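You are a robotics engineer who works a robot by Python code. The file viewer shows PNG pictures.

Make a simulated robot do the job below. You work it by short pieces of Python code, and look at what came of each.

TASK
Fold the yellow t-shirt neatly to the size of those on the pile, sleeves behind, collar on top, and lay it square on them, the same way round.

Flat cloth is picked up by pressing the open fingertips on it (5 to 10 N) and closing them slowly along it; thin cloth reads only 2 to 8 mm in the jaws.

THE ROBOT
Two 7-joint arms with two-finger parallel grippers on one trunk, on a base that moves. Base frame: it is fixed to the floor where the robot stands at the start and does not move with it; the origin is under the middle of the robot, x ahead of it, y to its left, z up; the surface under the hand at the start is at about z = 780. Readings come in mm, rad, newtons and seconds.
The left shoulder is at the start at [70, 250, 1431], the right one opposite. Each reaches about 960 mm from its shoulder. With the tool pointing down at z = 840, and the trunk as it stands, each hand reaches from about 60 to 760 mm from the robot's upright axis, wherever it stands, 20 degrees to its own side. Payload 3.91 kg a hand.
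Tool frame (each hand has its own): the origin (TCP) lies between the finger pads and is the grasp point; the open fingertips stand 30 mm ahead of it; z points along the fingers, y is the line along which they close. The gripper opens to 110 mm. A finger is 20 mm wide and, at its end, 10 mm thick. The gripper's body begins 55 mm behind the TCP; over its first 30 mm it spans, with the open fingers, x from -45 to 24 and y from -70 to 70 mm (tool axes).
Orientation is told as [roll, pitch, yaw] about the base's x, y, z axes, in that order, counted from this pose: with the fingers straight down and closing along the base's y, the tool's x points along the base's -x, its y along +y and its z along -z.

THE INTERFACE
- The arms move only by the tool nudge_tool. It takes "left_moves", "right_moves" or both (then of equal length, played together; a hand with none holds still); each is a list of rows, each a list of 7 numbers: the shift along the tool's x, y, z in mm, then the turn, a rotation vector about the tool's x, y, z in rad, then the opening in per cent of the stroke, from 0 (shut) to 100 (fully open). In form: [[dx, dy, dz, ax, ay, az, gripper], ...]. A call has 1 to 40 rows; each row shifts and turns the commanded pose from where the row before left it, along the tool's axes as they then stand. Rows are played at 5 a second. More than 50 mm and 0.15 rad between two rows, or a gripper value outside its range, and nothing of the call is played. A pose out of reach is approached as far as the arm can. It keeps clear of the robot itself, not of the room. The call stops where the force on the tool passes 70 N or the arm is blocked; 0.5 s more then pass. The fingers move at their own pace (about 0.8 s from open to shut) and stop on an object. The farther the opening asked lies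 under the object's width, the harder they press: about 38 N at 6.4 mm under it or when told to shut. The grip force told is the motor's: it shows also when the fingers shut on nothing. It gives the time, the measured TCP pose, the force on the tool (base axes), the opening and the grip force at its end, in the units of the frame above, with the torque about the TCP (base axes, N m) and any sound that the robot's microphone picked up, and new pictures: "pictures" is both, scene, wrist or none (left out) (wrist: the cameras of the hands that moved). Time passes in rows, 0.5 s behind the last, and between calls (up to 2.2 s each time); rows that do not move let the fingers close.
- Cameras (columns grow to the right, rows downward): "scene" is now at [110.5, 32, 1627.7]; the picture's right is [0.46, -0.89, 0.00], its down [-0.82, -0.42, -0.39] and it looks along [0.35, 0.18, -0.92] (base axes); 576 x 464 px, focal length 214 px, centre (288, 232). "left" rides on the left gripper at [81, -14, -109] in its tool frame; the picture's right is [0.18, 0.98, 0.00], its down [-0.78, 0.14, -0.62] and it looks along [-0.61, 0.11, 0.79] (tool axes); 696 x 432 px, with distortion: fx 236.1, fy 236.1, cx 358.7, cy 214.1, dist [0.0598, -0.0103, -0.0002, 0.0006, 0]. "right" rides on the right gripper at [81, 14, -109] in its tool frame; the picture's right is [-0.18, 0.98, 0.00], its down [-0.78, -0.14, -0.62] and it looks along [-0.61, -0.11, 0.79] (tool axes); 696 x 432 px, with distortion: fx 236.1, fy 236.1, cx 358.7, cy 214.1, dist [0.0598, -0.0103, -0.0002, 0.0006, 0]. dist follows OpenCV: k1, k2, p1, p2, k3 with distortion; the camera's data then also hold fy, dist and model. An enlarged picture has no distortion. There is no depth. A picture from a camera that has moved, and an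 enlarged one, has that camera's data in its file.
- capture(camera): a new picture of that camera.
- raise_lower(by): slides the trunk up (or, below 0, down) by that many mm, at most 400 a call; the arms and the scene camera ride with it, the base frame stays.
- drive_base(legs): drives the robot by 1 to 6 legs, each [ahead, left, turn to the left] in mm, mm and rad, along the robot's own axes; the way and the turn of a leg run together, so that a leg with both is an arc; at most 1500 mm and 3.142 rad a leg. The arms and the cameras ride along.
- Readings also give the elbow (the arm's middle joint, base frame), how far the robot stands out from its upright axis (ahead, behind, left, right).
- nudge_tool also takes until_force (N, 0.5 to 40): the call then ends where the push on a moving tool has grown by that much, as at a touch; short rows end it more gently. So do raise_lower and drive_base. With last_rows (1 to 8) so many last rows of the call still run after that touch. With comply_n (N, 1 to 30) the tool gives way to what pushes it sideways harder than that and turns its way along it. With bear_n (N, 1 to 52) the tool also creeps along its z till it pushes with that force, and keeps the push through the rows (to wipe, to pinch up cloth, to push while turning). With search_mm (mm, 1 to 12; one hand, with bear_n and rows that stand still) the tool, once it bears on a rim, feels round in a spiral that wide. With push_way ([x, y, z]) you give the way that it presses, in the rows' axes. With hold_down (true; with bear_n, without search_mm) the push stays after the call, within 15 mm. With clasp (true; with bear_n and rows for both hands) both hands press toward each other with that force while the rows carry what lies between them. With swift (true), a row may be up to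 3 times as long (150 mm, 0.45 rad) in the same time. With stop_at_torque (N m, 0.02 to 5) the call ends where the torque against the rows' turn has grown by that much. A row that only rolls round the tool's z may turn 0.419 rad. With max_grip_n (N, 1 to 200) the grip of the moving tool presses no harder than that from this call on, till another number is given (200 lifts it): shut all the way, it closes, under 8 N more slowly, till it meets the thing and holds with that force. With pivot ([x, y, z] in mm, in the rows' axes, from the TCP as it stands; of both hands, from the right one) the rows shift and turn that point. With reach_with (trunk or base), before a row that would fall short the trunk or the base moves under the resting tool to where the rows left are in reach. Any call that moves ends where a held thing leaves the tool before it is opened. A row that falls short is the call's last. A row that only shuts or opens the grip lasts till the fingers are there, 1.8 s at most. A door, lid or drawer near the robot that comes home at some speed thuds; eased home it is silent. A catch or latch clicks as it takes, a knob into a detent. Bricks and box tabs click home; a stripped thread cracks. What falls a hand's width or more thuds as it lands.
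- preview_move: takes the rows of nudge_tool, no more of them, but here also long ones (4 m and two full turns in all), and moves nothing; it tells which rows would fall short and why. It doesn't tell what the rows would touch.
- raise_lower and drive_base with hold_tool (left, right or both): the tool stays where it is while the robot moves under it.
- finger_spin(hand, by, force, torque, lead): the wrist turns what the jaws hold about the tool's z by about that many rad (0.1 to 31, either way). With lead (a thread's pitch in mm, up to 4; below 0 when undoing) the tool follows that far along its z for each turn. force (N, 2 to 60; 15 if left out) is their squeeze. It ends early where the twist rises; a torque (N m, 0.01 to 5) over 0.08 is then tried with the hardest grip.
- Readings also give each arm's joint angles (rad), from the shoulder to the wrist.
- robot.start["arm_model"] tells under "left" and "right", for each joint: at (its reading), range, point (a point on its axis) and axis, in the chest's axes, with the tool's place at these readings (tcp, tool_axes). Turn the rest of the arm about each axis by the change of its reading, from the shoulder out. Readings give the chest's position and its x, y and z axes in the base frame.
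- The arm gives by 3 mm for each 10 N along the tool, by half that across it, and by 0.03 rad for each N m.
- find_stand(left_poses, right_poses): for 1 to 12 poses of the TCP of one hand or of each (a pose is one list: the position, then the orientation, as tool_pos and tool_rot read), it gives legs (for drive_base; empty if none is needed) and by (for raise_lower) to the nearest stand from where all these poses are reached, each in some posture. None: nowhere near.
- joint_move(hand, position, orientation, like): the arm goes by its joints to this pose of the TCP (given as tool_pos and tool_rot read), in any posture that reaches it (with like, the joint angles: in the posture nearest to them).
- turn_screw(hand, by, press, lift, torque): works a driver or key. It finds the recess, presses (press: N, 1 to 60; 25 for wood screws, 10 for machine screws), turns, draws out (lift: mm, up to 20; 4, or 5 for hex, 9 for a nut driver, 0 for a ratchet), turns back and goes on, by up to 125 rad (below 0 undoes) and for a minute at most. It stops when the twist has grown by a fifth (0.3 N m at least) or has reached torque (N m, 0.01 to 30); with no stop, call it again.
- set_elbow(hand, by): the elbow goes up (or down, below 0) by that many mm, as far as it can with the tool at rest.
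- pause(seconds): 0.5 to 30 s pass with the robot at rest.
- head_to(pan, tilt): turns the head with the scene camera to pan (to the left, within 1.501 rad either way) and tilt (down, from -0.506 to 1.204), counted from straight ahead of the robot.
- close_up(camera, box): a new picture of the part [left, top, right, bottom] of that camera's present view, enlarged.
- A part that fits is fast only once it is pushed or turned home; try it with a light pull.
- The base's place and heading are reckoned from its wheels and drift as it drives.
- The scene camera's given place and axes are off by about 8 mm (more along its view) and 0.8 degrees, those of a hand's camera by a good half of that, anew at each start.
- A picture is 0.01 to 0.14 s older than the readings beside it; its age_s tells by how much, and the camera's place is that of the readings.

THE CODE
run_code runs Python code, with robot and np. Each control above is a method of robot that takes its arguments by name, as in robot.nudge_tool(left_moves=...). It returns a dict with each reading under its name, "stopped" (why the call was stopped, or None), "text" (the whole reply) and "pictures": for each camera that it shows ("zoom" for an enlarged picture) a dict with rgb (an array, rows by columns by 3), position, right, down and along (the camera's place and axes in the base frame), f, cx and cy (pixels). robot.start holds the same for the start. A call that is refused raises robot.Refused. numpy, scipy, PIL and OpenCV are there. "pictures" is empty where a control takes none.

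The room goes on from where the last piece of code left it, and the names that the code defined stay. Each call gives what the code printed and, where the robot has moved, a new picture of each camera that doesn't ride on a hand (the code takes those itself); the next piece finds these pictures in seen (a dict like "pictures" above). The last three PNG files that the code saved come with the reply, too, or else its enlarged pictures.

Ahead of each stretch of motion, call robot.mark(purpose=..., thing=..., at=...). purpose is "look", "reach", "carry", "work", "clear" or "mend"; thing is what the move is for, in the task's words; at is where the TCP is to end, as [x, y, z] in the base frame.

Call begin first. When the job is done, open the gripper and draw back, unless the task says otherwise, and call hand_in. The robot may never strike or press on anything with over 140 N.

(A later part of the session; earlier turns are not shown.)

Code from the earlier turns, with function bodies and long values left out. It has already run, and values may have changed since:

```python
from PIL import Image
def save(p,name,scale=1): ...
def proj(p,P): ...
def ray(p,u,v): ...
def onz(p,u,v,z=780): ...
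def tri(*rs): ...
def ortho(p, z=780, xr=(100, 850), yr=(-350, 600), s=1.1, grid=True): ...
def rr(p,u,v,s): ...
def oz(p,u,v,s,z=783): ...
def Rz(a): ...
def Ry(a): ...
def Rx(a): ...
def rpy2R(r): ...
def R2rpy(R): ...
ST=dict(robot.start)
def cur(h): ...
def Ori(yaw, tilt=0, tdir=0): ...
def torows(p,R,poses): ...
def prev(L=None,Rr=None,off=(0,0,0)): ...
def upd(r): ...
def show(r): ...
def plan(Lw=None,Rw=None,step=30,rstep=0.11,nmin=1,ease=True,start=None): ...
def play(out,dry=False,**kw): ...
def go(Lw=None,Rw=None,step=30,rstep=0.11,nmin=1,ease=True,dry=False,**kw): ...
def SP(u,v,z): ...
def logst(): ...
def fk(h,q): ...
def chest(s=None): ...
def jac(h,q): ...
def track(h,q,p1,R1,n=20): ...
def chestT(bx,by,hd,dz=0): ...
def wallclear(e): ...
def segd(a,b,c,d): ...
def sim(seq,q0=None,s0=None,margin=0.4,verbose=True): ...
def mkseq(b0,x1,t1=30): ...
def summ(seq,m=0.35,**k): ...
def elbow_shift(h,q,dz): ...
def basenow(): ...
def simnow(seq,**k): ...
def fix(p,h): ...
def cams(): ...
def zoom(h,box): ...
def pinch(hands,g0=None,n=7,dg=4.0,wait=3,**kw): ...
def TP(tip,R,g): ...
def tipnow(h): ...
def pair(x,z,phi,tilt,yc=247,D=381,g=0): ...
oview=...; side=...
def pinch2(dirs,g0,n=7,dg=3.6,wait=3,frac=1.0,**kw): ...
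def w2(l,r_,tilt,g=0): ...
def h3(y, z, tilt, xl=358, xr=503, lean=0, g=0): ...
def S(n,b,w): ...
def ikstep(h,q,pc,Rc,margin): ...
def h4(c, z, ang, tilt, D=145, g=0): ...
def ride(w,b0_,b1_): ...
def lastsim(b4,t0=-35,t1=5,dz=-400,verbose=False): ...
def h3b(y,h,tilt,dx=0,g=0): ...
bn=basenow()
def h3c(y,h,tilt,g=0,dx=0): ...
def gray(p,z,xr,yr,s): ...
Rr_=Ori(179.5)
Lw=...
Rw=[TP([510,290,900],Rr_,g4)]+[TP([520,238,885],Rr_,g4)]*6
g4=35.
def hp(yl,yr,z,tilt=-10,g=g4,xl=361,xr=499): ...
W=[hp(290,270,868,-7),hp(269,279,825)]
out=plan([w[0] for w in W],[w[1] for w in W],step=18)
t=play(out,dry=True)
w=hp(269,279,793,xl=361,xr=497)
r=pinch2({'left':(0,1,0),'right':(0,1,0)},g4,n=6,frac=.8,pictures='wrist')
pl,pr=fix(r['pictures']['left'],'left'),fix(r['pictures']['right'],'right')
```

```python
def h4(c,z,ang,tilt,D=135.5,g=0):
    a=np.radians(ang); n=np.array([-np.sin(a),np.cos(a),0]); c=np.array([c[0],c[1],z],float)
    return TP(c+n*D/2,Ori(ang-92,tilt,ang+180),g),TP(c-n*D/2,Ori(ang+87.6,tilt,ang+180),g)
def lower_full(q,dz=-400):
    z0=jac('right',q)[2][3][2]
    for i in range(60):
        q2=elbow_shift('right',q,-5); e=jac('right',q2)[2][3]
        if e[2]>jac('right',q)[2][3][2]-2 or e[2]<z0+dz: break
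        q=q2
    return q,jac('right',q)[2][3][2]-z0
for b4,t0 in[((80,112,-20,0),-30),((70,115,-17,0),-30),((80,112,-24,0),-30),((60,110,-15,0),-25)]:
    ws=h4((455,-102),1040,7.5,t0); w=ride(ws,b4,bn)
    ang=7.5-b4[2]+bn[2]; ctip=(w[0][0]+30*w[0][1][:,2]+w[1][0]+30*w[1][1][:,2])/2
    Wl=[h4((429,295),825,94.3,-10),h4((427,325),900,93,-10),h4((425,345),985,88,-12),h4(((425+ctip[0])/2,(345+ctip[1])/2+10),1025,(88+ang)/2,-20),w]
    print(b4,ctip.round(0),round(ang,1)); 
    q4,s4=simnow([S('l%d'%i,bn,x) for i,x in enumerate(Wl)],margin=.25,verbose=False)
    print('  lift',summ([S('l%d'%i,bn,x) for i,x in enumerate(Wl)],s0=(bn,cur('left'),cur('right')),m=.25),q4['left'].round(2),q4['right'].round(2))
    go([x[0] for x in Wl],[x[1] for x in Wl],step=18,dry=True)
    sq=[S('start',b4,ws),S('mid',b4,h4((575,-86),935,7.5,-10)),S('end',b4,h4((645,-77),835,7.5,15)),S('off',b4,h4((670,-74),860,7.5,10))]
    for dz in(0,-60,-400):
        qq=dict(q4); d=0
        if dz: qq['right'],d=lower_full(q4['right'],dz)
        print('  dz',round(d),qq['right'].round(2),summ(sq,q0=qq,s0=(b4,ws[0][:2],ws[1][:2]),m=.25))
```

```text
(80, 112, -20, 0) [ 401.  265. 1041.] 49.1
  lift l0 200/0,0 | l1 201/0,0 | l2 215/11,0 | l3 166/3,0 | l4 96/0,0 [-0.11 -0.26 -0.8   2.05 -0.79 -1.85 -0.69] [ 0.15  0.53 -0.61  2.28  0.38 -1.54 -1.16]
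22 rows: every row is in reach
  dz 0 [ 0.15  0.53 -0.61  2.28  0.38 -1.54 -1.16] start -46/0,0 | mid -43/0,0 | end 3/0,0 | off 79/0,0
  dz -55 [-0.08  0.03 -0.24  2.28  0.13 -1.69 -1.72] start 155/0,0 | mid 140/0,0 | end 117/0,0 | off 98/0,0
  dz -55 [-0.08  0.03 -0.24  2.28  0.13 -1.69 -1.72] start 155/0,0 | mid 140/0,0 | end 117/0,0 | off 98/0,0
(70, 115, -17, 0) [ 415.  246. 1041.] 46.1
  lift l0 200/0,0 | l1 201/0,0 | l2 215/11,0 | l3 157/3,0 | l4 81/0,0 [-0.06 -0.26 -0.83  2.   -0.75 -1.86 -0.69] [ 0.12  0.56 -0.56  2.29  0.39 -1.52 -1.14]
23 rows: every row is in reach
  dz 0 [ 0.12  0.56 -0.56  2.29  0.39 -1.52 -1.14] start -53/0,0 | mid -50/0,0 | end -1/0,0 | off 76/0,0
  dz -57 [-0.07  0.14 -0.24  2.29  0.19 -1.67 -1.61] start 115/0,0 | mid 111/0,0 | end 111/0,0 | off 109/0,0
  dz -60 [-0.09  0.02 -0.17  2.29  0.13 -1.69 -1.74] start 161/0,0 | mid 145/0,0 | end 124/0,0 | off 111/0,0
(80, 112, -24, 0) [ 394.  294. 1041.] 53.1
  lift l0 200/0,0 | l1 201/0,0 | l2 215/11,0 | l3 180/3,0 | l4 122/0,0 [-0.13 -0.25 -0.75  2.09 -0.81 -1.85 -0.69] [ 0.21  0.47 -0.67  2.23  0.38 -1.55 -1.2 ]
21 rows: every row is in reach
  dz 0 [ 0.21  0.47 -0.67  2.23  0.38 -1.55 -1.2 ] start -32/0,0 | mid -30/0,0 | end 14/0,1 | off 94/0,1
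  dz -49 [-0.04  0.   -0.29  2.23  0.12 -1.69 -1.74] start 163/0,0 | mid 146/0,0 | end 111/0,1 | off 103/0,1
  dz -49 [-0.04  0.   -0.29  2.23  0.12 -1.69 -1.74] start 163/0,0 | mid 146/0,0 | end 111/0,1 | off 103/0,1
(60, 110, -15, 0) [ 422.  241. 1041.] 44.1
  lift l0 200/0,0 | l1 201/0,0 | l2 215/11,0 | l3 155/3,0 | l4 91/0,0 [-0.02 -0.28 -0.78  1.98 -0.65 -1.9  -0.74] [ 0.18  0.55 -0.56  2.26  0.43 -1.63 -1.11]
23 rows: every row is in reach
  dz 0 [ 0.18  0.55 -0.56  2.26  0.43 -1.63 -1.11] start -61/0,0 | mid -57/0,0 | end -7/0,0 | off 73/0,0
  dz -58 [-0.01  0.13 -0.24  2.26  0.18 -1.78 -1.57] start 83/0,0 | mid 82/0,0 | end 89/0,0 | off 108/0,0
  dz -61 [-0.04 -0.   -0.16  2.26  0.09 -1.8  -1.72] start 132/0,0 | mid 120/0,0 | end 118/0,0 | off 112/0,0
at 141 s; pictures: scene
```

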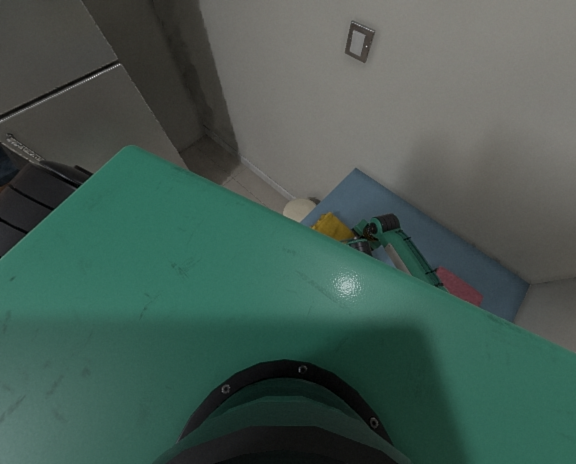

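```python
b4=(80,112,-20,0); ws=h4((455,-102),1040,7.5,-30); w=ride(ws,b4,bn)
Wl=[h4((429,295),825,94.3,-9),h4((427,322),900,93,-5),h4((422,335),975,87,-3),h4((411,308),1022,69,-15),w]
print(summ([S('l%d'%i,bn,x) for i,x in enumerate(Wl)],s0=(bn,cur('left'),cur('right')),m=.25))
out=plan([x[0] for x in Wl],[x[1] for x in Wl],step=16,rstep=.08)
t=play(out,dry=True)
if 'every row' in t:
    robot.mark(purpose='carry',thing='folded yellow t-shirt to the pile',at=[640,-145,865])
    r=play(out,pictures='wrist'); logst()
    print(ST['left_joint angles'],ST['right_joint angles'],ST['right_elbow'])
    pl,pr=fix(r['pictures']['left'],'left'),fix(r['pictures']['right'],'right'); save(pl,'l.png',1.5); save(pr,'r.png',1.5)
```

```text
l0 203/0,0 | l1 205/0,0 | l2 228/0,0 | l3 173/0,0 | l4 94/0,0
25 rows: every row is in reach
stopped: None t 146.7
left [ 339.7  298.8 1064.6] [ 29.5   1.2 -42.4] F [-0.1, -0.1, -0.4] w 7.8 gf 12.4
right [ 442.9  210.1 1065. ] [-30.   -1.4 137.2] F [-0.4, 0.6, -0.1] w 7.7 gf 8.6
   left joints allow a turn about the tool's z of: [4.363, -2.269]
   right joints allow a turn about the tool's z of: [1.92, -3.316]
   trunk travel left (down, up): [-866.0, 74.0]
   robot x, y, heading: [-22.1, 176.8, 0.377]
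   stops so far: 1
[1.019, 0.154, -1.723, 2.061, 0.613, -2.007, 0.717] [0.136, 0.527, -0.611, 2.293, 0.367, -1.534, -1.155] [268.1, -185.0, 1085.0]
at 147 s; pictures: scene, l.png, r.png
```

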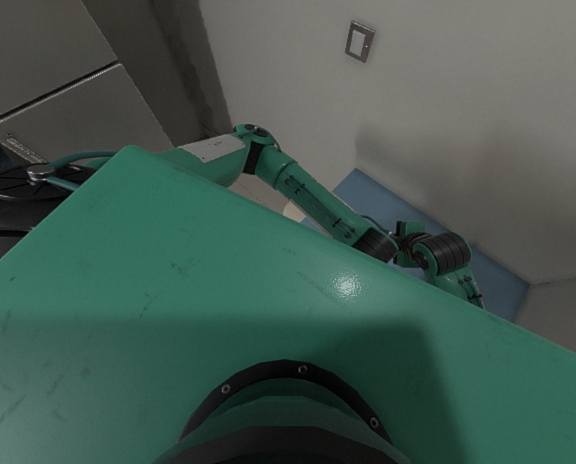

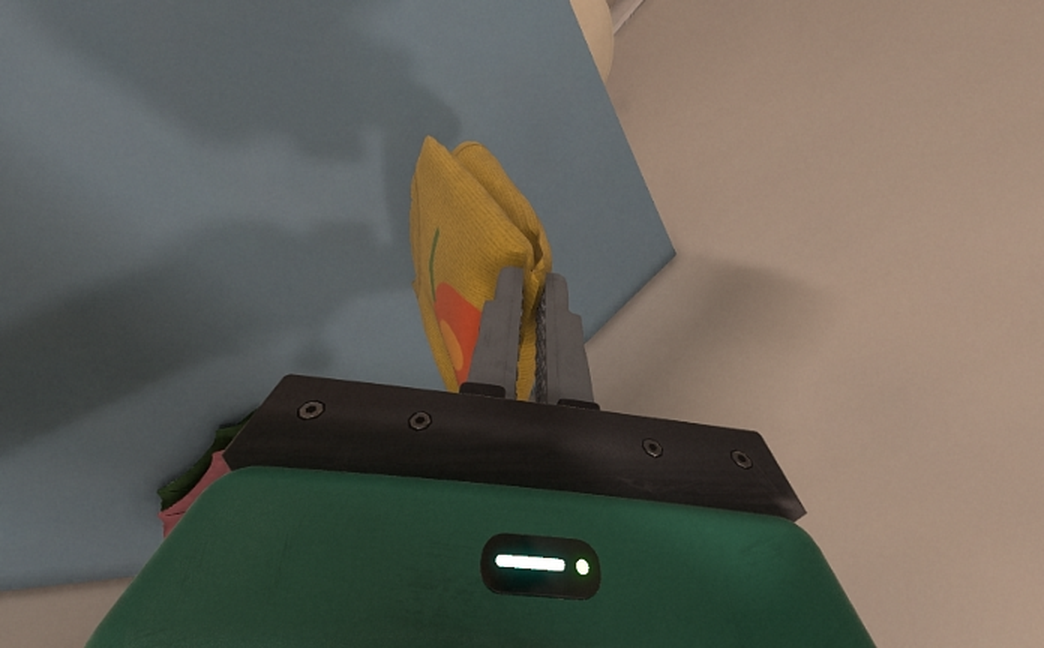

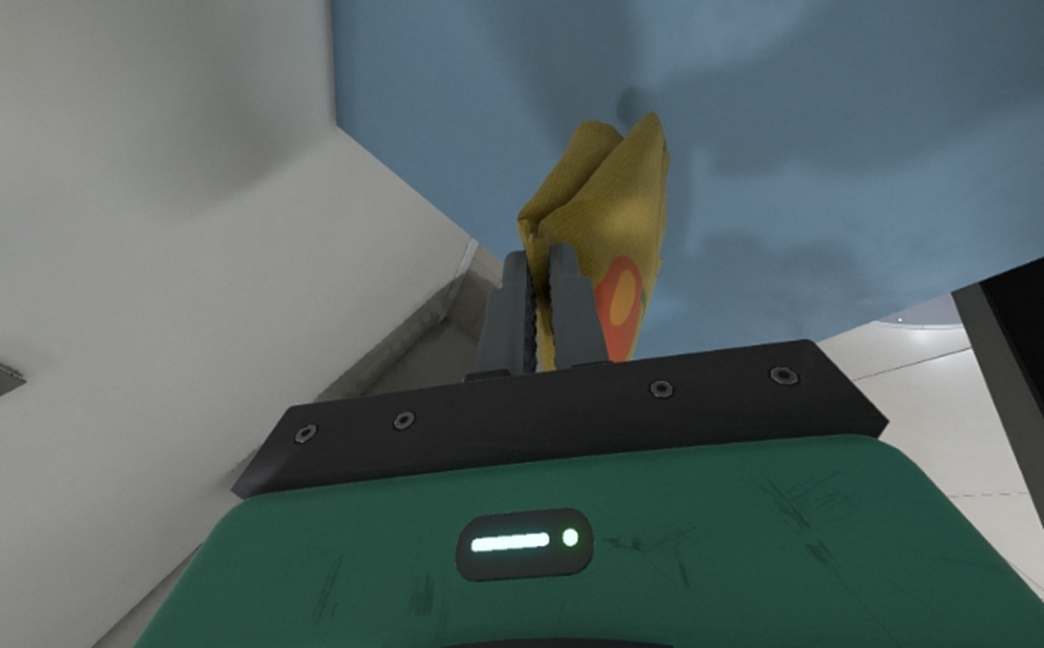

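```python
r=upd(robot.set_elbow(hand='right',by=-52)); show(r); logst()
print(ST['right_joint angles'],ST['right_elbow'])
bn=basenow()
wn=ride((cur('left'),cur('right')),bn,b4)
Wlay=[h4((480,-99),1005,7.5,-27),h4((575,-86),935,7.5,-10),h4((645,-77),835,7.5,15),h4((670,-74),860,7.5,10)]
q0={h:np.array(ST[h+'_joint angles']) for h in('left','right')}
sim([S('s',b4,wn)]+[S('l%d'%i,b4,x) for i,x in enumerate(Wlay)],q0=q0,s0=(b4,wn[0][:2],wn[1][:2]),margin=.25)
Wr=[ride(x,b4,bn) for x in Wlay]
t=go([x[0] for x in Wr],[x[1] for x in Wr],step=16,rstep=.08,dry=True)
# the base leg, in the robot's own axes, as an arc
d=Rz(-np.radians(bn[2]))@np.array([b4[0]-bn[0],b4[1]-bn[1],0]); a=np.radians(b4[2]-bn[2])
M=np.array([[np.sin(a)/a,-(1-np.cos(a))/a],[(1-np.cos(a))/a,np.sin(a)/a]]); leg=np.linalg.solve(M,d[:2]); print(leg,a)
for s in np.linspace(0.1,1,7):
    aa=a*s; Ms=np.array([[np.sin(aa),-(1-np.cos(aa))],[1-np.cos(aa),np.sin(aa)]])/a
    c=Rz(np.radians(bn[2]))[:2,:2]@Ms@leg+np.array(bn[:2]); bb=(c[0],c[1],bn[2]+np.degrees(aa),0)
    e=ride(((np.array(ST['right_elbow']),np.eye(3)),),bn,bb)[0][0]; hh=ride((cur('right'),),bn,bb)[0][0]
    print(c.round(0),'leg gap',round(np.hypot(c[0]-207,c[1]-437)-290),'elbow-wall',round(wallclear(e)),'right hand',hh.round(0))
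```

```text
stopped: None t 148.5
left [ 338.6  299.8 1063.9] [ 29.9   1.2 -42.8] F [0.1, -0.4, -0.3] w 7.8 gf 12.8
right [ 441.8  210.7 1065.3] [-29.9  -1.1 136.8] F [-0.7, 0.3, 0.1] w 7.7 gf 9.0
   trunk travel left (down, up): [-866.0, 74.0]
   robot x, y, heading: [-22.1, 176.8, 0.377]
   stops so far: 1
[-0.045, 0.195, -0.344, 2.293, 0.204, -1.649, -1.532] [166.0, -96.0, 1037.1]
s         wall    91 arms  135 err   0   0 eR [  42. -215. 1036.] eL [ 596.  199. 1329.]
      qL [ 1.33  0.07 -1.98  2.05  0.87 -1.76  0.96] qR [-0.03  0.19 -0.34  2.27  0.21 -1.65 -1.53]
l0        wall    91 arms  135 err   0   0 eR [  60. -213. 1035.] eL [ 600.  222. 1321.]
      qL [ 1.31  0.13 -2.01  1.98  0.84 -1.64  0.89] qR [ 0.01  0.17 -0.37  2.14  0.2  -1.62 -1.54]
l1        wall    91 arms  136 err   0   0 eR [ 190. -196. 1055.] eL [ 610.  301. 1310.]
      qL [ 1.27  0.33 -1.96  1.71  1.02 -1.23  0.46] qR [ 0.31  0.02 -0.44  1.61  0.16 -1.71 -1.54]
l2        wall    94 arms  136 err   0   0 eR [ 361. -160. 1169.] eL [ 580.  292. 1242.]
      qL [ 1.07  0.28 -1.81  1.07  1.58 -1.09 -0.35] qR [ 0.79 -0.21 -0.48  0.49  0.19 -1.55 -1.58]
l3        wall    95 arms  136 err   0   0 eR [ 360. -176. 1169.] eL [ 592.  300. 1264.]
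      qL [ 1.13  0.31 -1.83  1.13  1.52 -1.09 -0.28] qR [ 0.8  -0.16 -0.61  0.59  0.33 -1.54 -1.53]
23 rows: every row is in reach
[103.442 -67.697] -0.7260658503988658
[-10. 174.] leg gap 51 elbow-wall 182 right hand [ 455.  174. 1064.]
[  7. 168.] leg gap 45 elbow-wall 161 right hand [ 470.  118. 1064.]
[ 24. 160.] leg gap 42 elbow-wall 142 right hand [ 478.   60. 1064.]
[ 40. 150.] leg gap 42 elbow-wall 126 right hand [ 481.    2. 1064.]
[ 55. 139.] leg gap 45 elbow-wall 111 right hand [ 477.  -56. 1064.]
[ 68. 126.] leg gap 50 elbow-wall 100 right hand [ 466. -113. 1064.]
[ 80. 112.] leg gap 59 elbow-wall 91 right hand [ 450. -169. 1064.]
at 149 s; pictures: scene
```

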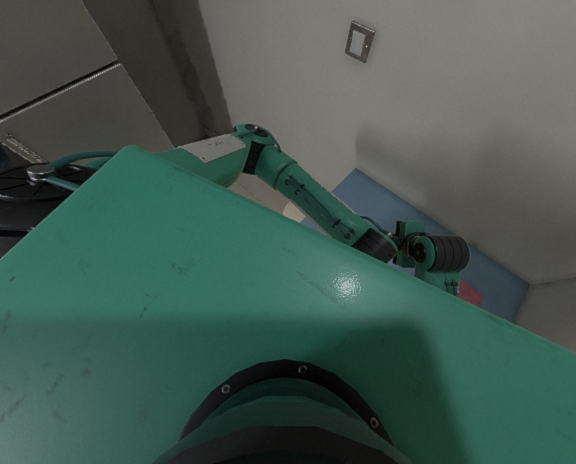

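```python
pl,pr=cams()
zl=zoom('left',[240,70,400,230]); zr=zoom('right',[310,55,470,215])
side(Image.fromarray(zl['rgb']),Image.fromarray(zr['rgb'])).save('o.png')
tl,tr=tipnow('left'),tipnow('right'); c=(tl+tr)/2; n=(tl-tr)/np.linalg.norm(tl-tr); f=np.array([n[1],-n[0],0])
def onplane(p,u,v,s,off):
    o,d=rr(p,u,v,s); k=(off-(o-c)@n)/(d@n); X=o+d*k; return np.array([(X-c)@f,(X-c)@n,X[2]]).round(0)
print(c)
for off in(75,85): print('left corner',onplane(pl,429,137,1.5,off),'hem',onplane(pl,470,142,1.5,off),'right corner',onplane(pr,654,113,1.5,-off),'hem',onplane(pr,590,122,1.5,-off))
print('collar tip R',onplane(pr,668,157,1.5,-52),onplane(pr,661,262,1.5,52),'L',onplane(pl,415,287,1.5,-52))
print(tri(rr(pl,415,287,1.5),rr(pr,668,157,1.5)))
```

```text
[ 400.019  266.546 1038.601]
left corner [ 24.  75. 800.] hem [ 58.  75. 812.] right corner [ 13. -75. 827.] hem [ 70. -75. 823.]
left corner [ 11.  85. 845.] hem [ 40.  85. 856.] right corner [ -1. -85. 875.] hem [ 47. -85. 872.]
collar tip R [ -7. -52. 862.] [  5.  52. 840.] L [-10. -52. 842.]
(array([433.049, 228.136, 849.039]), [3.8, 3.8])
at 151 s; pictures: o.png
```

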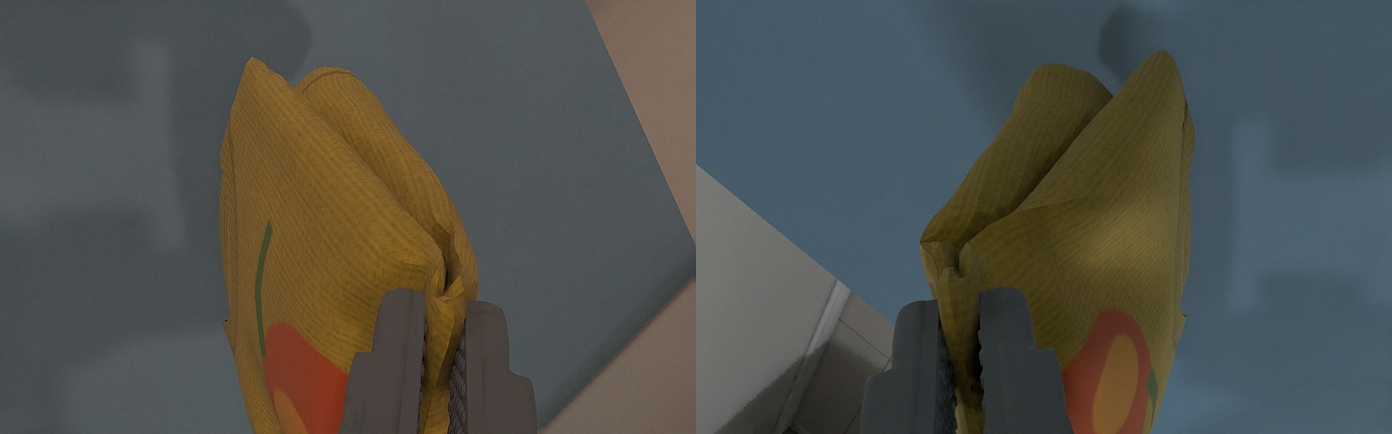

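```python
b4=(50,108,-20,0)
d=Rz(-np.radians(bn[2]))@np.array([b4[0]-bn[0],b4[1]-bn[1],0]); a=np.radians(b4[2]-bn[2])
M=np.array([[np.sin(a)/a,-(1-np.cos(a))/a],[(1-np.cos(a))/a,np.sin(a)/a]]); leg=np.linalg.solve(M,d[:2]); print(leg,a)
robot.mark(purpose='carry',thing='folded yellow t-shirt to the pile',at=[420,-173,1064])
r=upd(robot.drive_base(legs=[[float(leg[0]),float(leg[1]),float(a)]])); show(r); logst()
print(tipnow('left'),tipnow('right'),ST['right_elbow'],wallclear(ST['right_elbow']))
pl,pr=cams(); save(pl,'l.png',1.5); save(pr,'r.png',1.5)
side(ortho(pl,z=815,xr=(400,720),yr=(-240,60),s=2),ortho(pr,z=815,xr=(400,720),yr=(-240,60),s=2)).save('o.png')
```

```text
[ 72.719 -71.357] -0.7260658503988658
stopped: None t 153.1
left [ 397.7  -45.3 1063.7] [ 29.9   1.2 -85.6] F [-0.2, -0.4, -0.3] w 7.8 gf 12.6
right [ 413.3 -180.8 1064.9] [-29.8  -1.5  94. ] F [0.1, 0.4, -0.2] w 7.5 gf 8.1
   trunk travel left (down, up): [-866.0, 74.0]
   robot x, y, heading: [49.6, 105.8, -0.367]
   stops so far: 1
[ 412.572  -43.608 1037.701] [ 428.124 -179.094 1038.874] [2.1, -218.9, 1037.1] 91.559
at 154 s; pictures: scene, l.png, r.png, o.png
```

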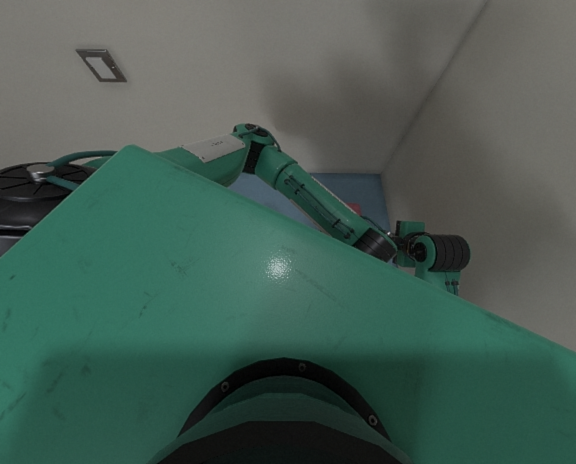

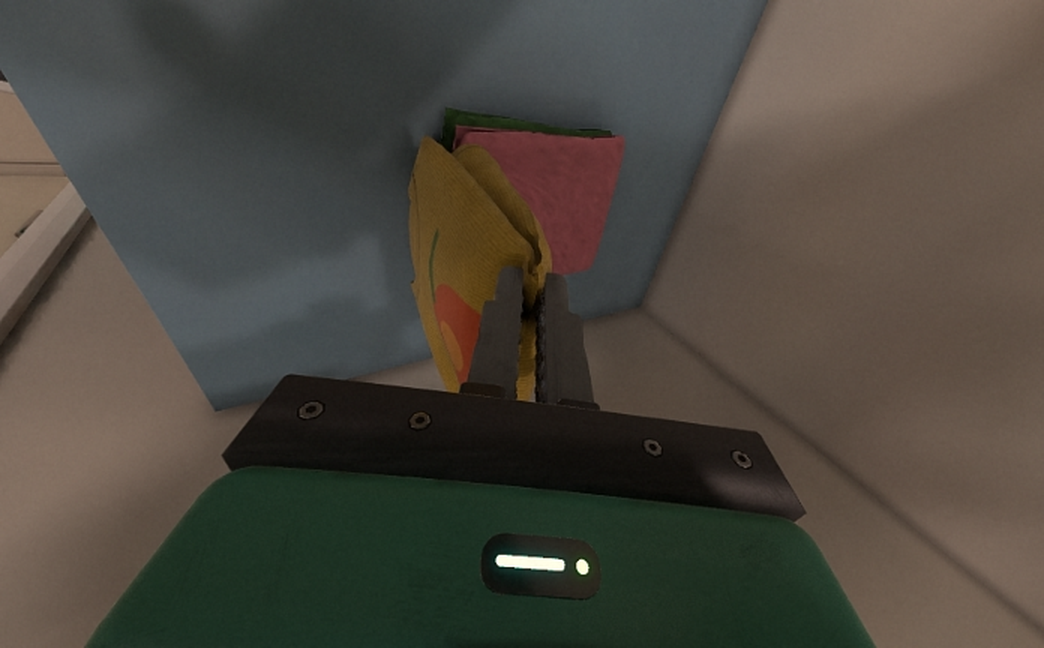

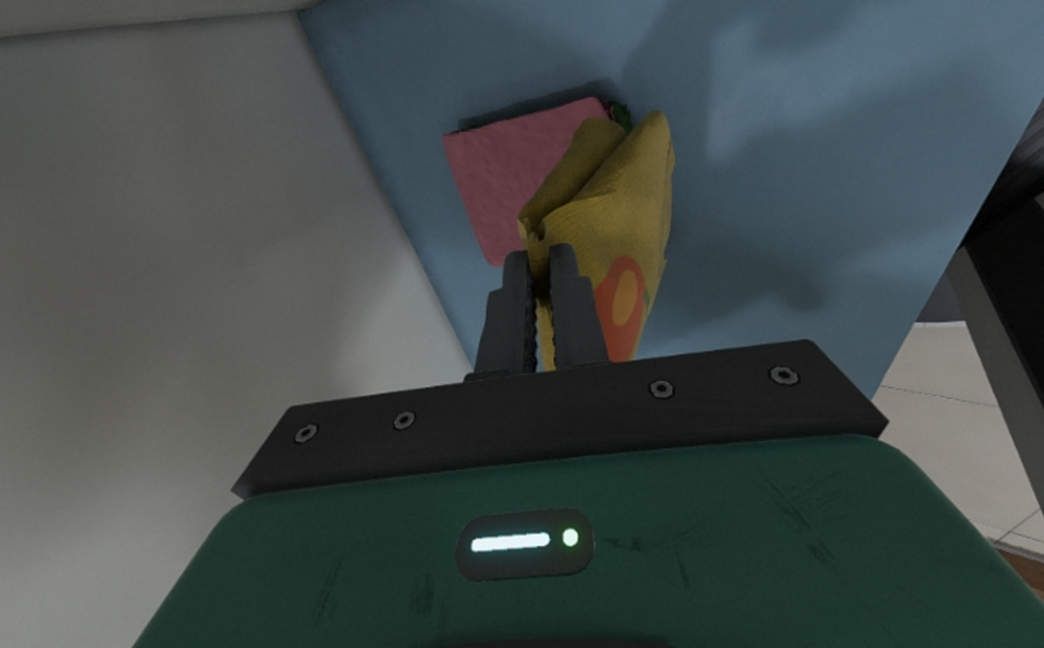

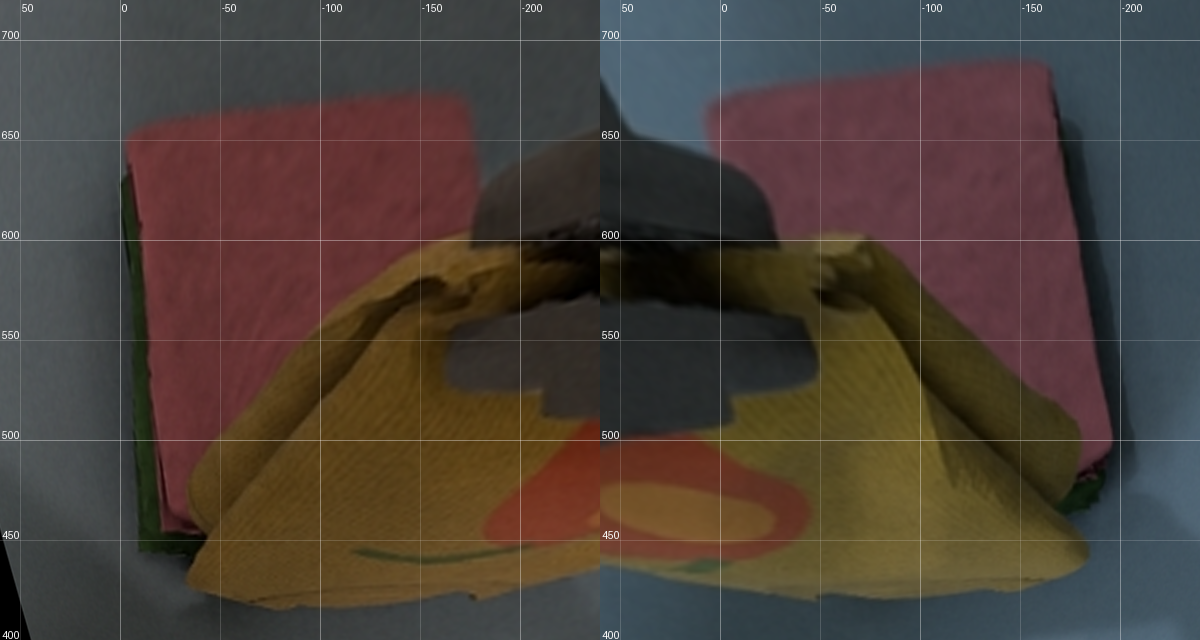

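```python
r=upd(robot.raise_lower(by=-36)); show(r); logst()
bn=basenow()
def cl(x): return (x,-111.4+(x-420.3)*0.120)
Wlay=[h4(cl(x),z_,7.0,tl) for x,z_,tl in[(445,995,-29),(490,984,-24),(540,968,-15),(588,932,-3),(622,886,6),(634,858,10)]]
simnow([S('l%d'%i,bn,x) for i,x in enumerate(Wlay+[h4(cl(645),838,7,12),h4(cl(665),865,7,5)])],margin=.25)
t=go([x[0] for x in Wlay]+[h4(cl(645),838,7,12)[0]],[x[1] for x in Wlay]+[h4(cl(645),838,7,12)[1]],step=12,rstep=.08,dry=True)
pl,pr=cams()
side(Image.fromarray(zoom('left',[240,50,440,230])['rgb']),Image.fromarray(zoom('right',[270,40,470,215])['rgb'])).save('o.png')
```

```text
stopped: None t 156.1
left [ 397.7  -45.9 1027.9] [ 30.    1.2 -85.6] F [-0.1, -0.3, -0.3] w 7.8 gf 12.4
right [ 413.5 -180.7 1029.2] [-29.9  -1.5  94. ] F [-0.3, 0.4, -0.2] w 7.5 gf 8.5
   trunk travel left (down, up): [-830.0, 110.0]
   robot x, y, heading: [49.6, 105.8, -0.367]
   stops so far: 1
l0        wall    88 arms  136 err   0   0 eR [  29. -220. 1000.] eL [ 572.  209. 1286.]
      qL [ 1.31  0.14 -1.96  2.03  0.84 -1.73  0.89] qR [ 0.03  0.17 -0.37  2.2   0.2  -1.65 -1.54]
l1        wall    86 arms  136 err   0   0 eR [  88. -215. 1005.] eL [ 584.  251. 1295.]
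      qL [ 1.33  0.25 -1.93  1.97  0.87 -1.58  0.75] qR [ 0.16  0.11 -0.4   2.03  0.19 -1.71 -1.53]
l2        wall    74 arms  136 err   0   0 eR [ 159. -219. 1024.] eL [ 590.  295. 1299.]
      qL [ 1.33  0.36 -1.89  1.86  0.99 -1.4   0.53] qR [ 0.34  0.05 -0.46  1.78  0.21 -1.8  -1.5 ]
l3        wall    43 arms  136 err   0   0 eR [ 234. -242. 1067.] eL [ 586.  320. 1284.]
      qL [ 1.28  0.42 -1.83  1.64  1.21 -1.23  0.21] qR [ 0.57  0.05 -0.61  1.41  0.35 -1.8  -1.4 ]
l4        wall    40 arms  136 err   0   0 eR [ 290. -224. 1105.] eL [ 577.  316. 1256.]
      qL [ 1.2   0.4  -1.79  1.38  1.39 -1.17 -0.08] qR [ 0.72 -0.04 -0.67  1.    0.4  -1.72 -1.43]
l5        wall    56 arms  136 err   0   0 eR [ 318. -203. 1129.] eL [ 569.  305. 1237.]
      qL [ 1.15  0.37 -1.76  1.24  1.47 -1.16 -0.22] qR [ 0.79 -0.12 -0.68  0.75  0.41 -1.65 -1.48]
l6        wall    74 arms  136 err   0   0 eR [ 346. -183. 1161.] eL [ 563.  295. 1224.]
      qL [ 1.11  0.33 -1.75  1.12  1.52 -1.15 -0.32] qR [ 0.89 -0.19 -0.72  0.48  0.45 -1.53 -1.52]
l7        wall    70 arms  136 err   0   0 eR [ 331. -204. 1145.] eL [ 574.  304. 1247.]
      qL [ 1.18  0.37 -1.78  1.22  1.42 -1.14 -0.21] qR [ 0.85 -0.12 -0.73  0.69  0.46 -1.54 -1.47]
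29 rows: every row is in reach
at 157 s; pictures: scene, o.png
```

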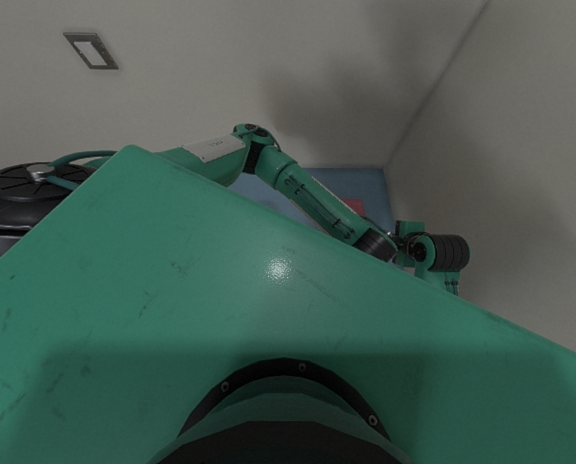

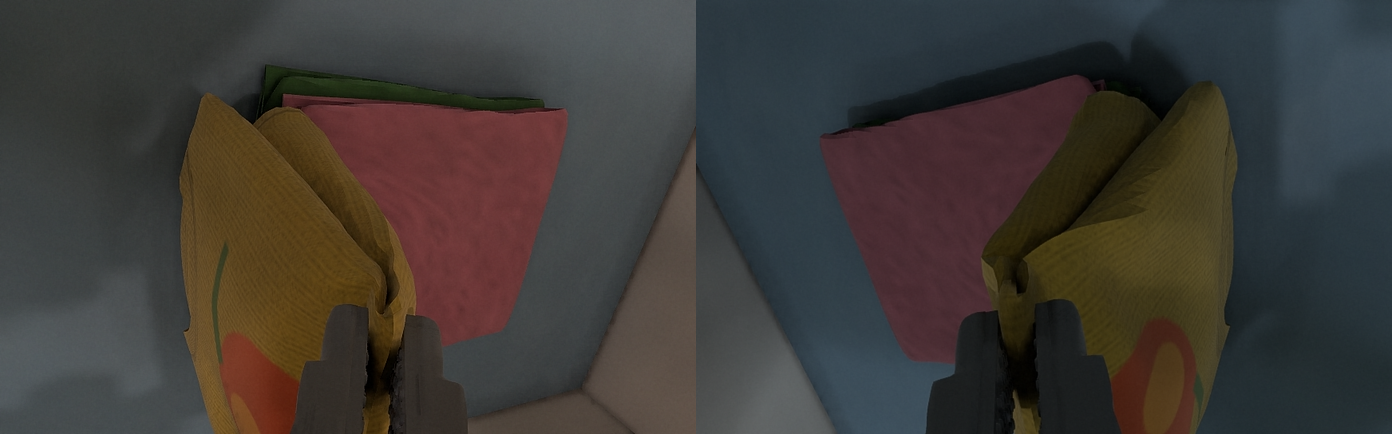

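```python
Wlay=[h4(cl(x),z_,7.0,tl) for x,z_,tl in[(445,994,-30),(490,983,-27),(540,967,-21),(575,944,-15)]]
print(summ([S('l%d'%i,bn,x) for i,x in enumerate(Wlay)],s0=(bn,cur('left'),cur('right')),m=.25))
robot.mark(purpose='carry',thing='lay the folded yellow t-shirt on the pile',at=[655,-150,866])
r=go([x[0] for x in Wlay],[x[1] for x in Wlay],step=11,rstep=.08,pictures='wrist'); logst()
print(ST['right_elbow'],wallclear(ST['right_elbow']))
pl,pr=fix(r['pictures']['left'],'left'),fix(r['pictures']['right'],'right'); save(pl,'l.png',1.5); save(pr,'r.png',1.5)
side(ortho(pl,z=822,xr=(400,720),yr=(-240,60),s=2),ortho(pr,z=822,xr=(400,720),yr=(-240,60),s=2)).save('o.png')
```

```text
l0 89/0,0 | l1 88/0,0 | l2 87/0,0 | l3 88/0,0
stopped: None t 161.5
left [559.5 -27.3 972.6] [ 15.1   0.6 -84.8] F [-0.2, -0.7, -0.6] w 7.8 gf 12.5
right [ 575.8 -162.9  972.7] [-15.   -0.6  94.9] F [-0.3, 0.8, -0.1] w 7.5 gf 7.6
   left joints allow a turn about the tool's z of: [3.665, -3.665]
   right joints allow a turn about the tool's z of: [0.698, -2.269]
   trunk travel left (down, up): [-830.0, 110.0]
   robot x, y, heading: [49.6, 105.8, -0.367]
   stops so far: 1
[178.1, -205.0, 1027.9] 86.099
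at 162 s; pictures: scene, l.png, r.png, o.png
```

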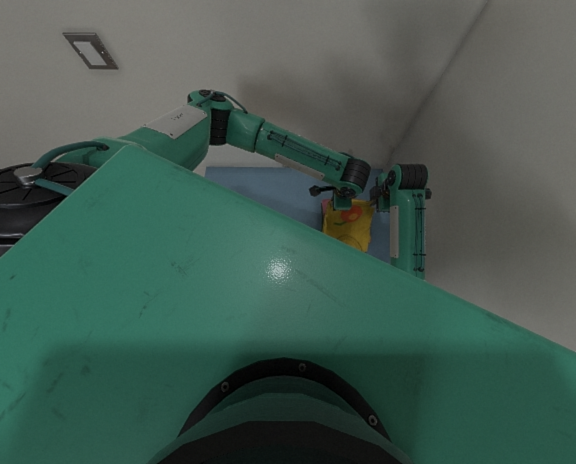

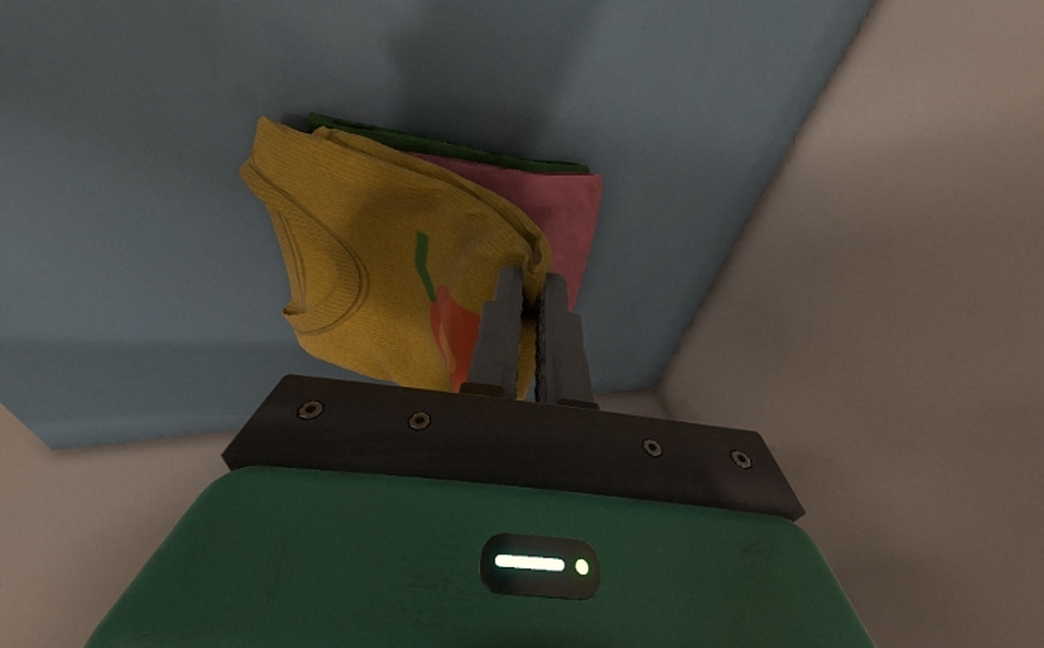

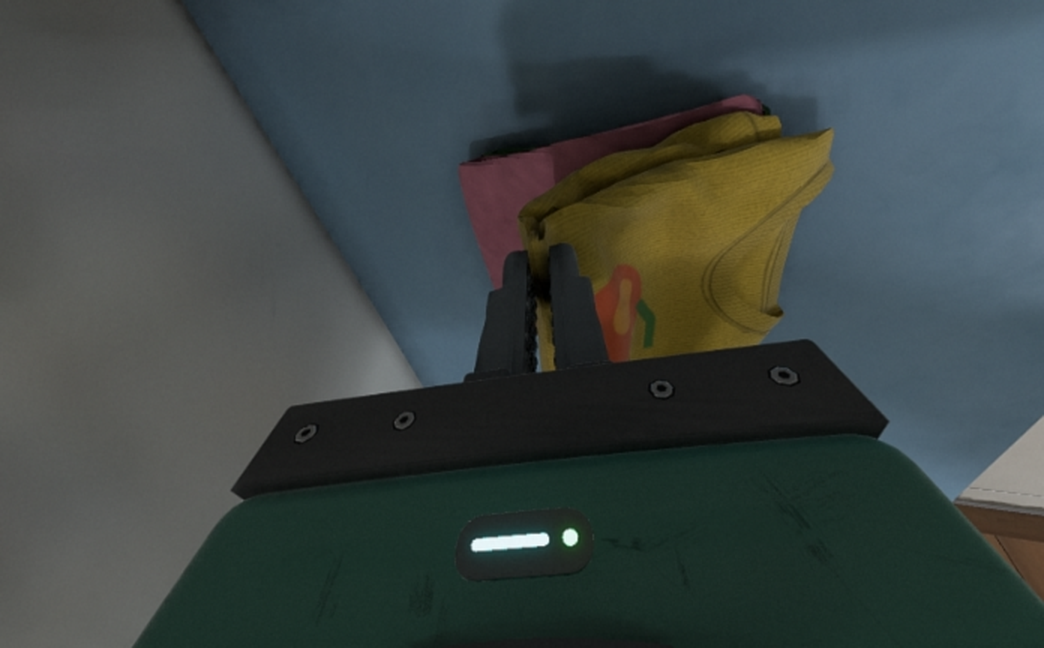

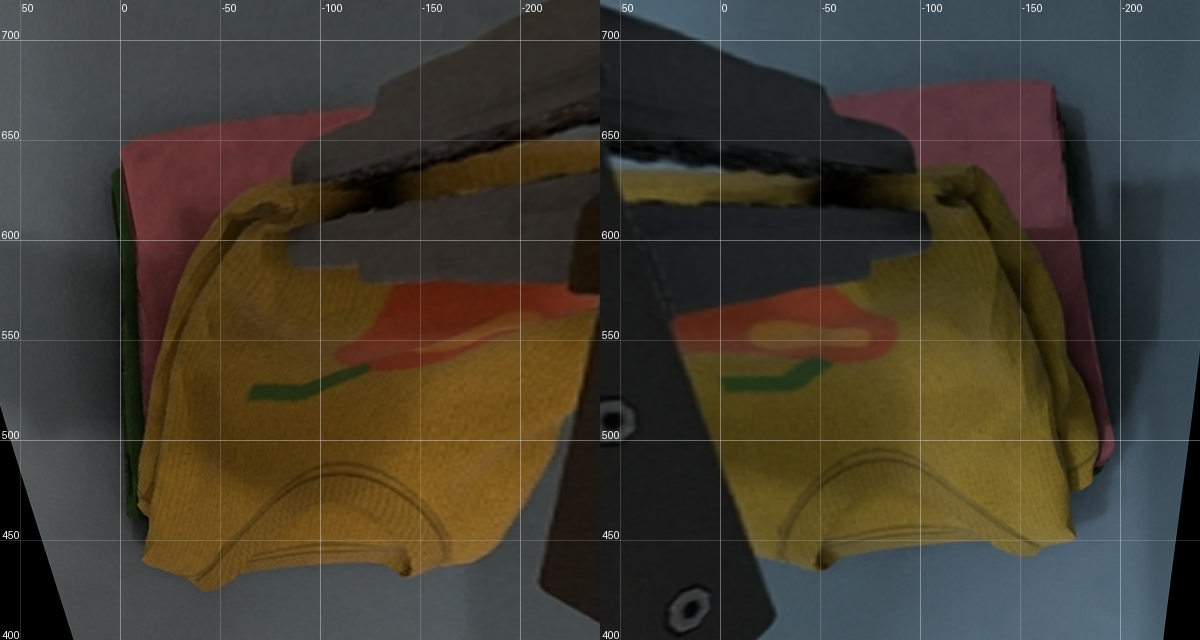

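```python
def cl2(x,o): return (x,-111.4+(x-420.3)*0.120+o)
Wlay=[h4(cl2(x,o),z_,an,tl) for x,o,z_,an,tl in[(600,-7,926,10,-8),(627,-5,888,10,2),(641,-2,856,9.5,9)]]
print(summ([S('l%d'%i,bn,x) for i,x in enumerate(Wlay)],s0=(bn,cur('left'),cur('right')),m=.25))
out=plan([x[0] for x in Wlay],[x[1] for x in Wlay],step=10,rstep=.06)
t=play(out,dry=True)
if 'every row' in t:
    r=play(out,pictures='wrist'); logst()
    print(ST['right_elbow'],wallclear(ST['right_elbow']),ST['right_joint angles'],tipnow('left'),tipnow('right'))
    pl,pr=fix(r['pictures']['left'],'left'),fix(r['pictures']['right'],'right'); save(pl,'l.png',1.5); save(pr,'r.png',1.5)
    side(ortho(pl,z=828,xr=(400,720),yr=(-240,60),s=2),ortho(pr,z=828,xr=(400,720),yr=(-240,60),s=2)).save('o.png')
```

```text
l0 81/0,0 | l1 81/0,0 | l2 89/0,0
15 rows: every row is in reach
stopped: None t 165.2
left [634.2 -19.5 885.7] [ -9.2  -0.5 -82.5] F [0.2, -0.7, -0.1] w 7.7 gf 11.8
right [ 656.7 -152.9  885.4] [ 9.1  0.3 97.2] F [-0.3, 0.4, 0.2] w 7.3 gf 7.6
   left joints allow a turn about the tool's z of: [2.793, -2.618]
   right joints allow a turn about the tool's z of: [1.396, -1.571]
   trunk travel left (down, up): [-830.0, 110.0]
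   robot x, y, heading: [49.6, 105.8, -0.367]
   stops so far: 1
[315.0, -178.9, 1120.0] 97.14 [0.745, -0.176, -0.492, 0.766, 0.197, -1.662, -1.599] [629.463 -20.362 856.089] [ 652.006 -153.64   855.779]
at 165 s; pictures: scene, l.png, r.png, o.png
```

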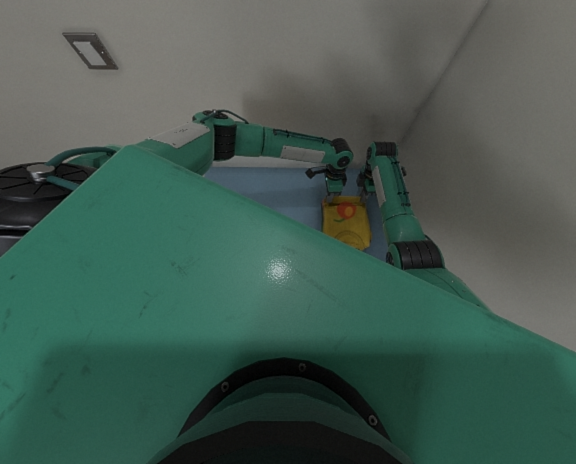

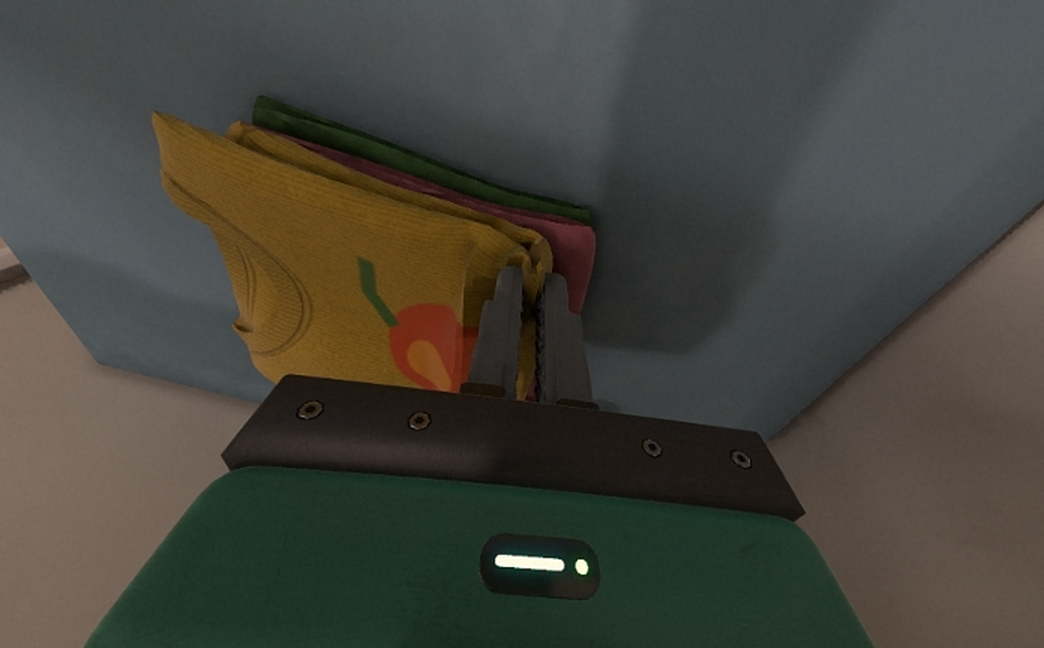

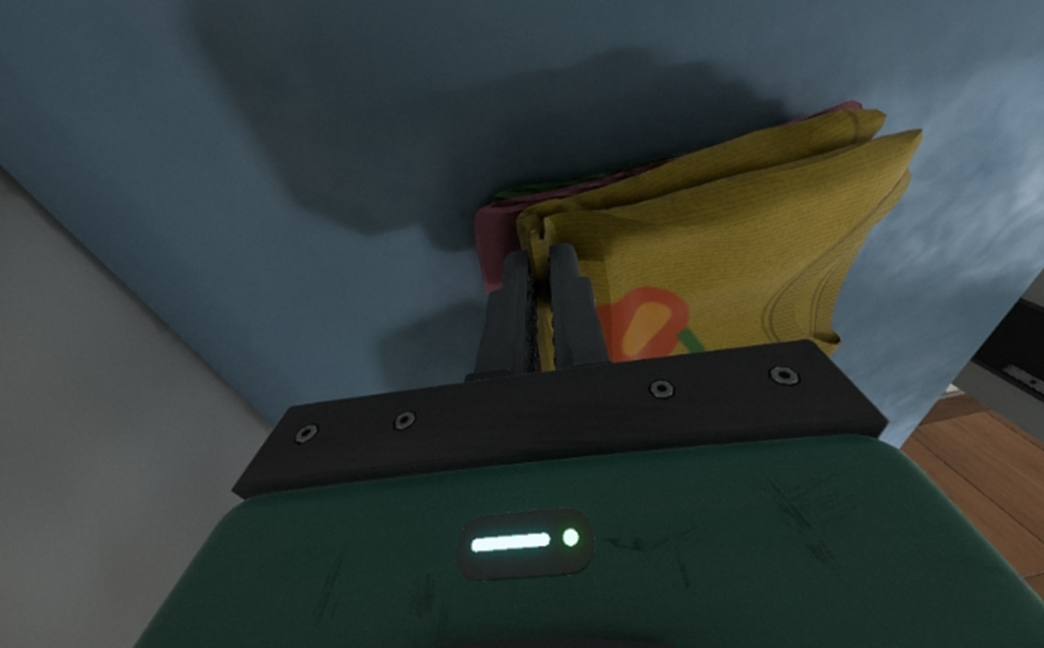

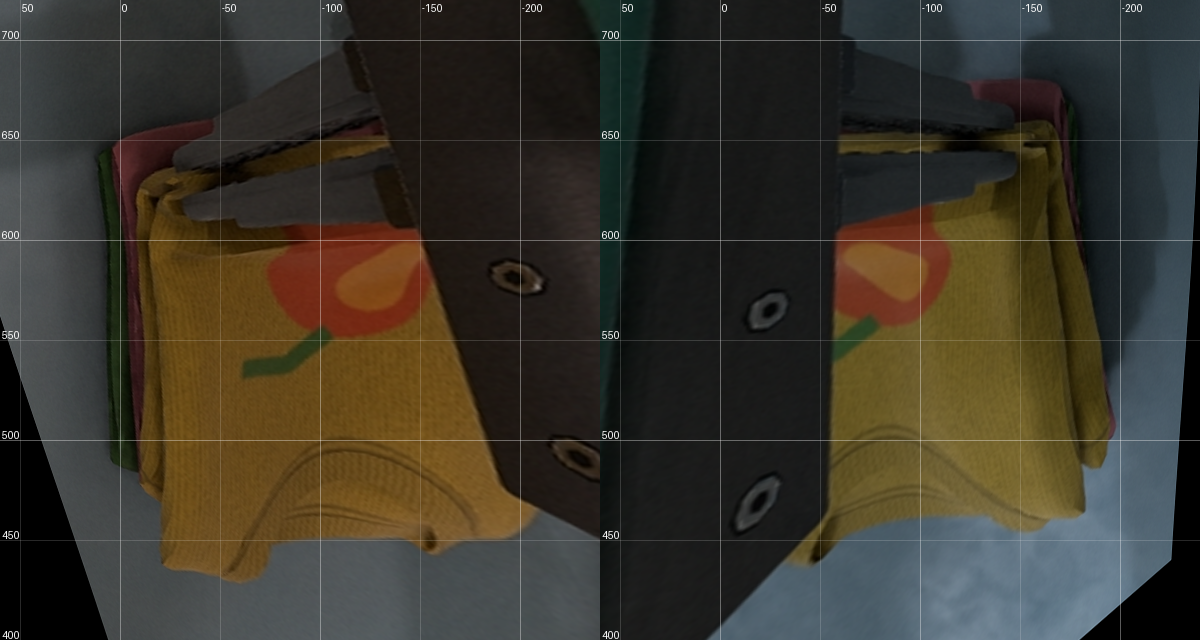

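```python
zs=zoom('scene',[300,175,400,265]); save(zs,'z.png',1.6)
side(ortho(zs,z=838,xr=(400,720),yr=(-240,60),s=2)).save('o.png')
zl=zoom('left',[80,40,420,250]); zr=zoom('right',[290,50,630,260])
side(Image.fromarray(zl['rgb']),Image.fromarray(zr['rgb'])).save('o2.png')
print(tri(rr(pl,235,328,1.5),rr(pr,905,180,1.5)),tri(rr(pl,390,322,1.5),rr(pr,680,332,1.5)))
```

```text
(array([ 447.444, -156.542,  825.214]), [3.9, 3.9]) (array([562.945, -86.319, 840.85 ]), [5.0, 5.0])
at 165 s; pictures: z.png, o.png, o2.png
```

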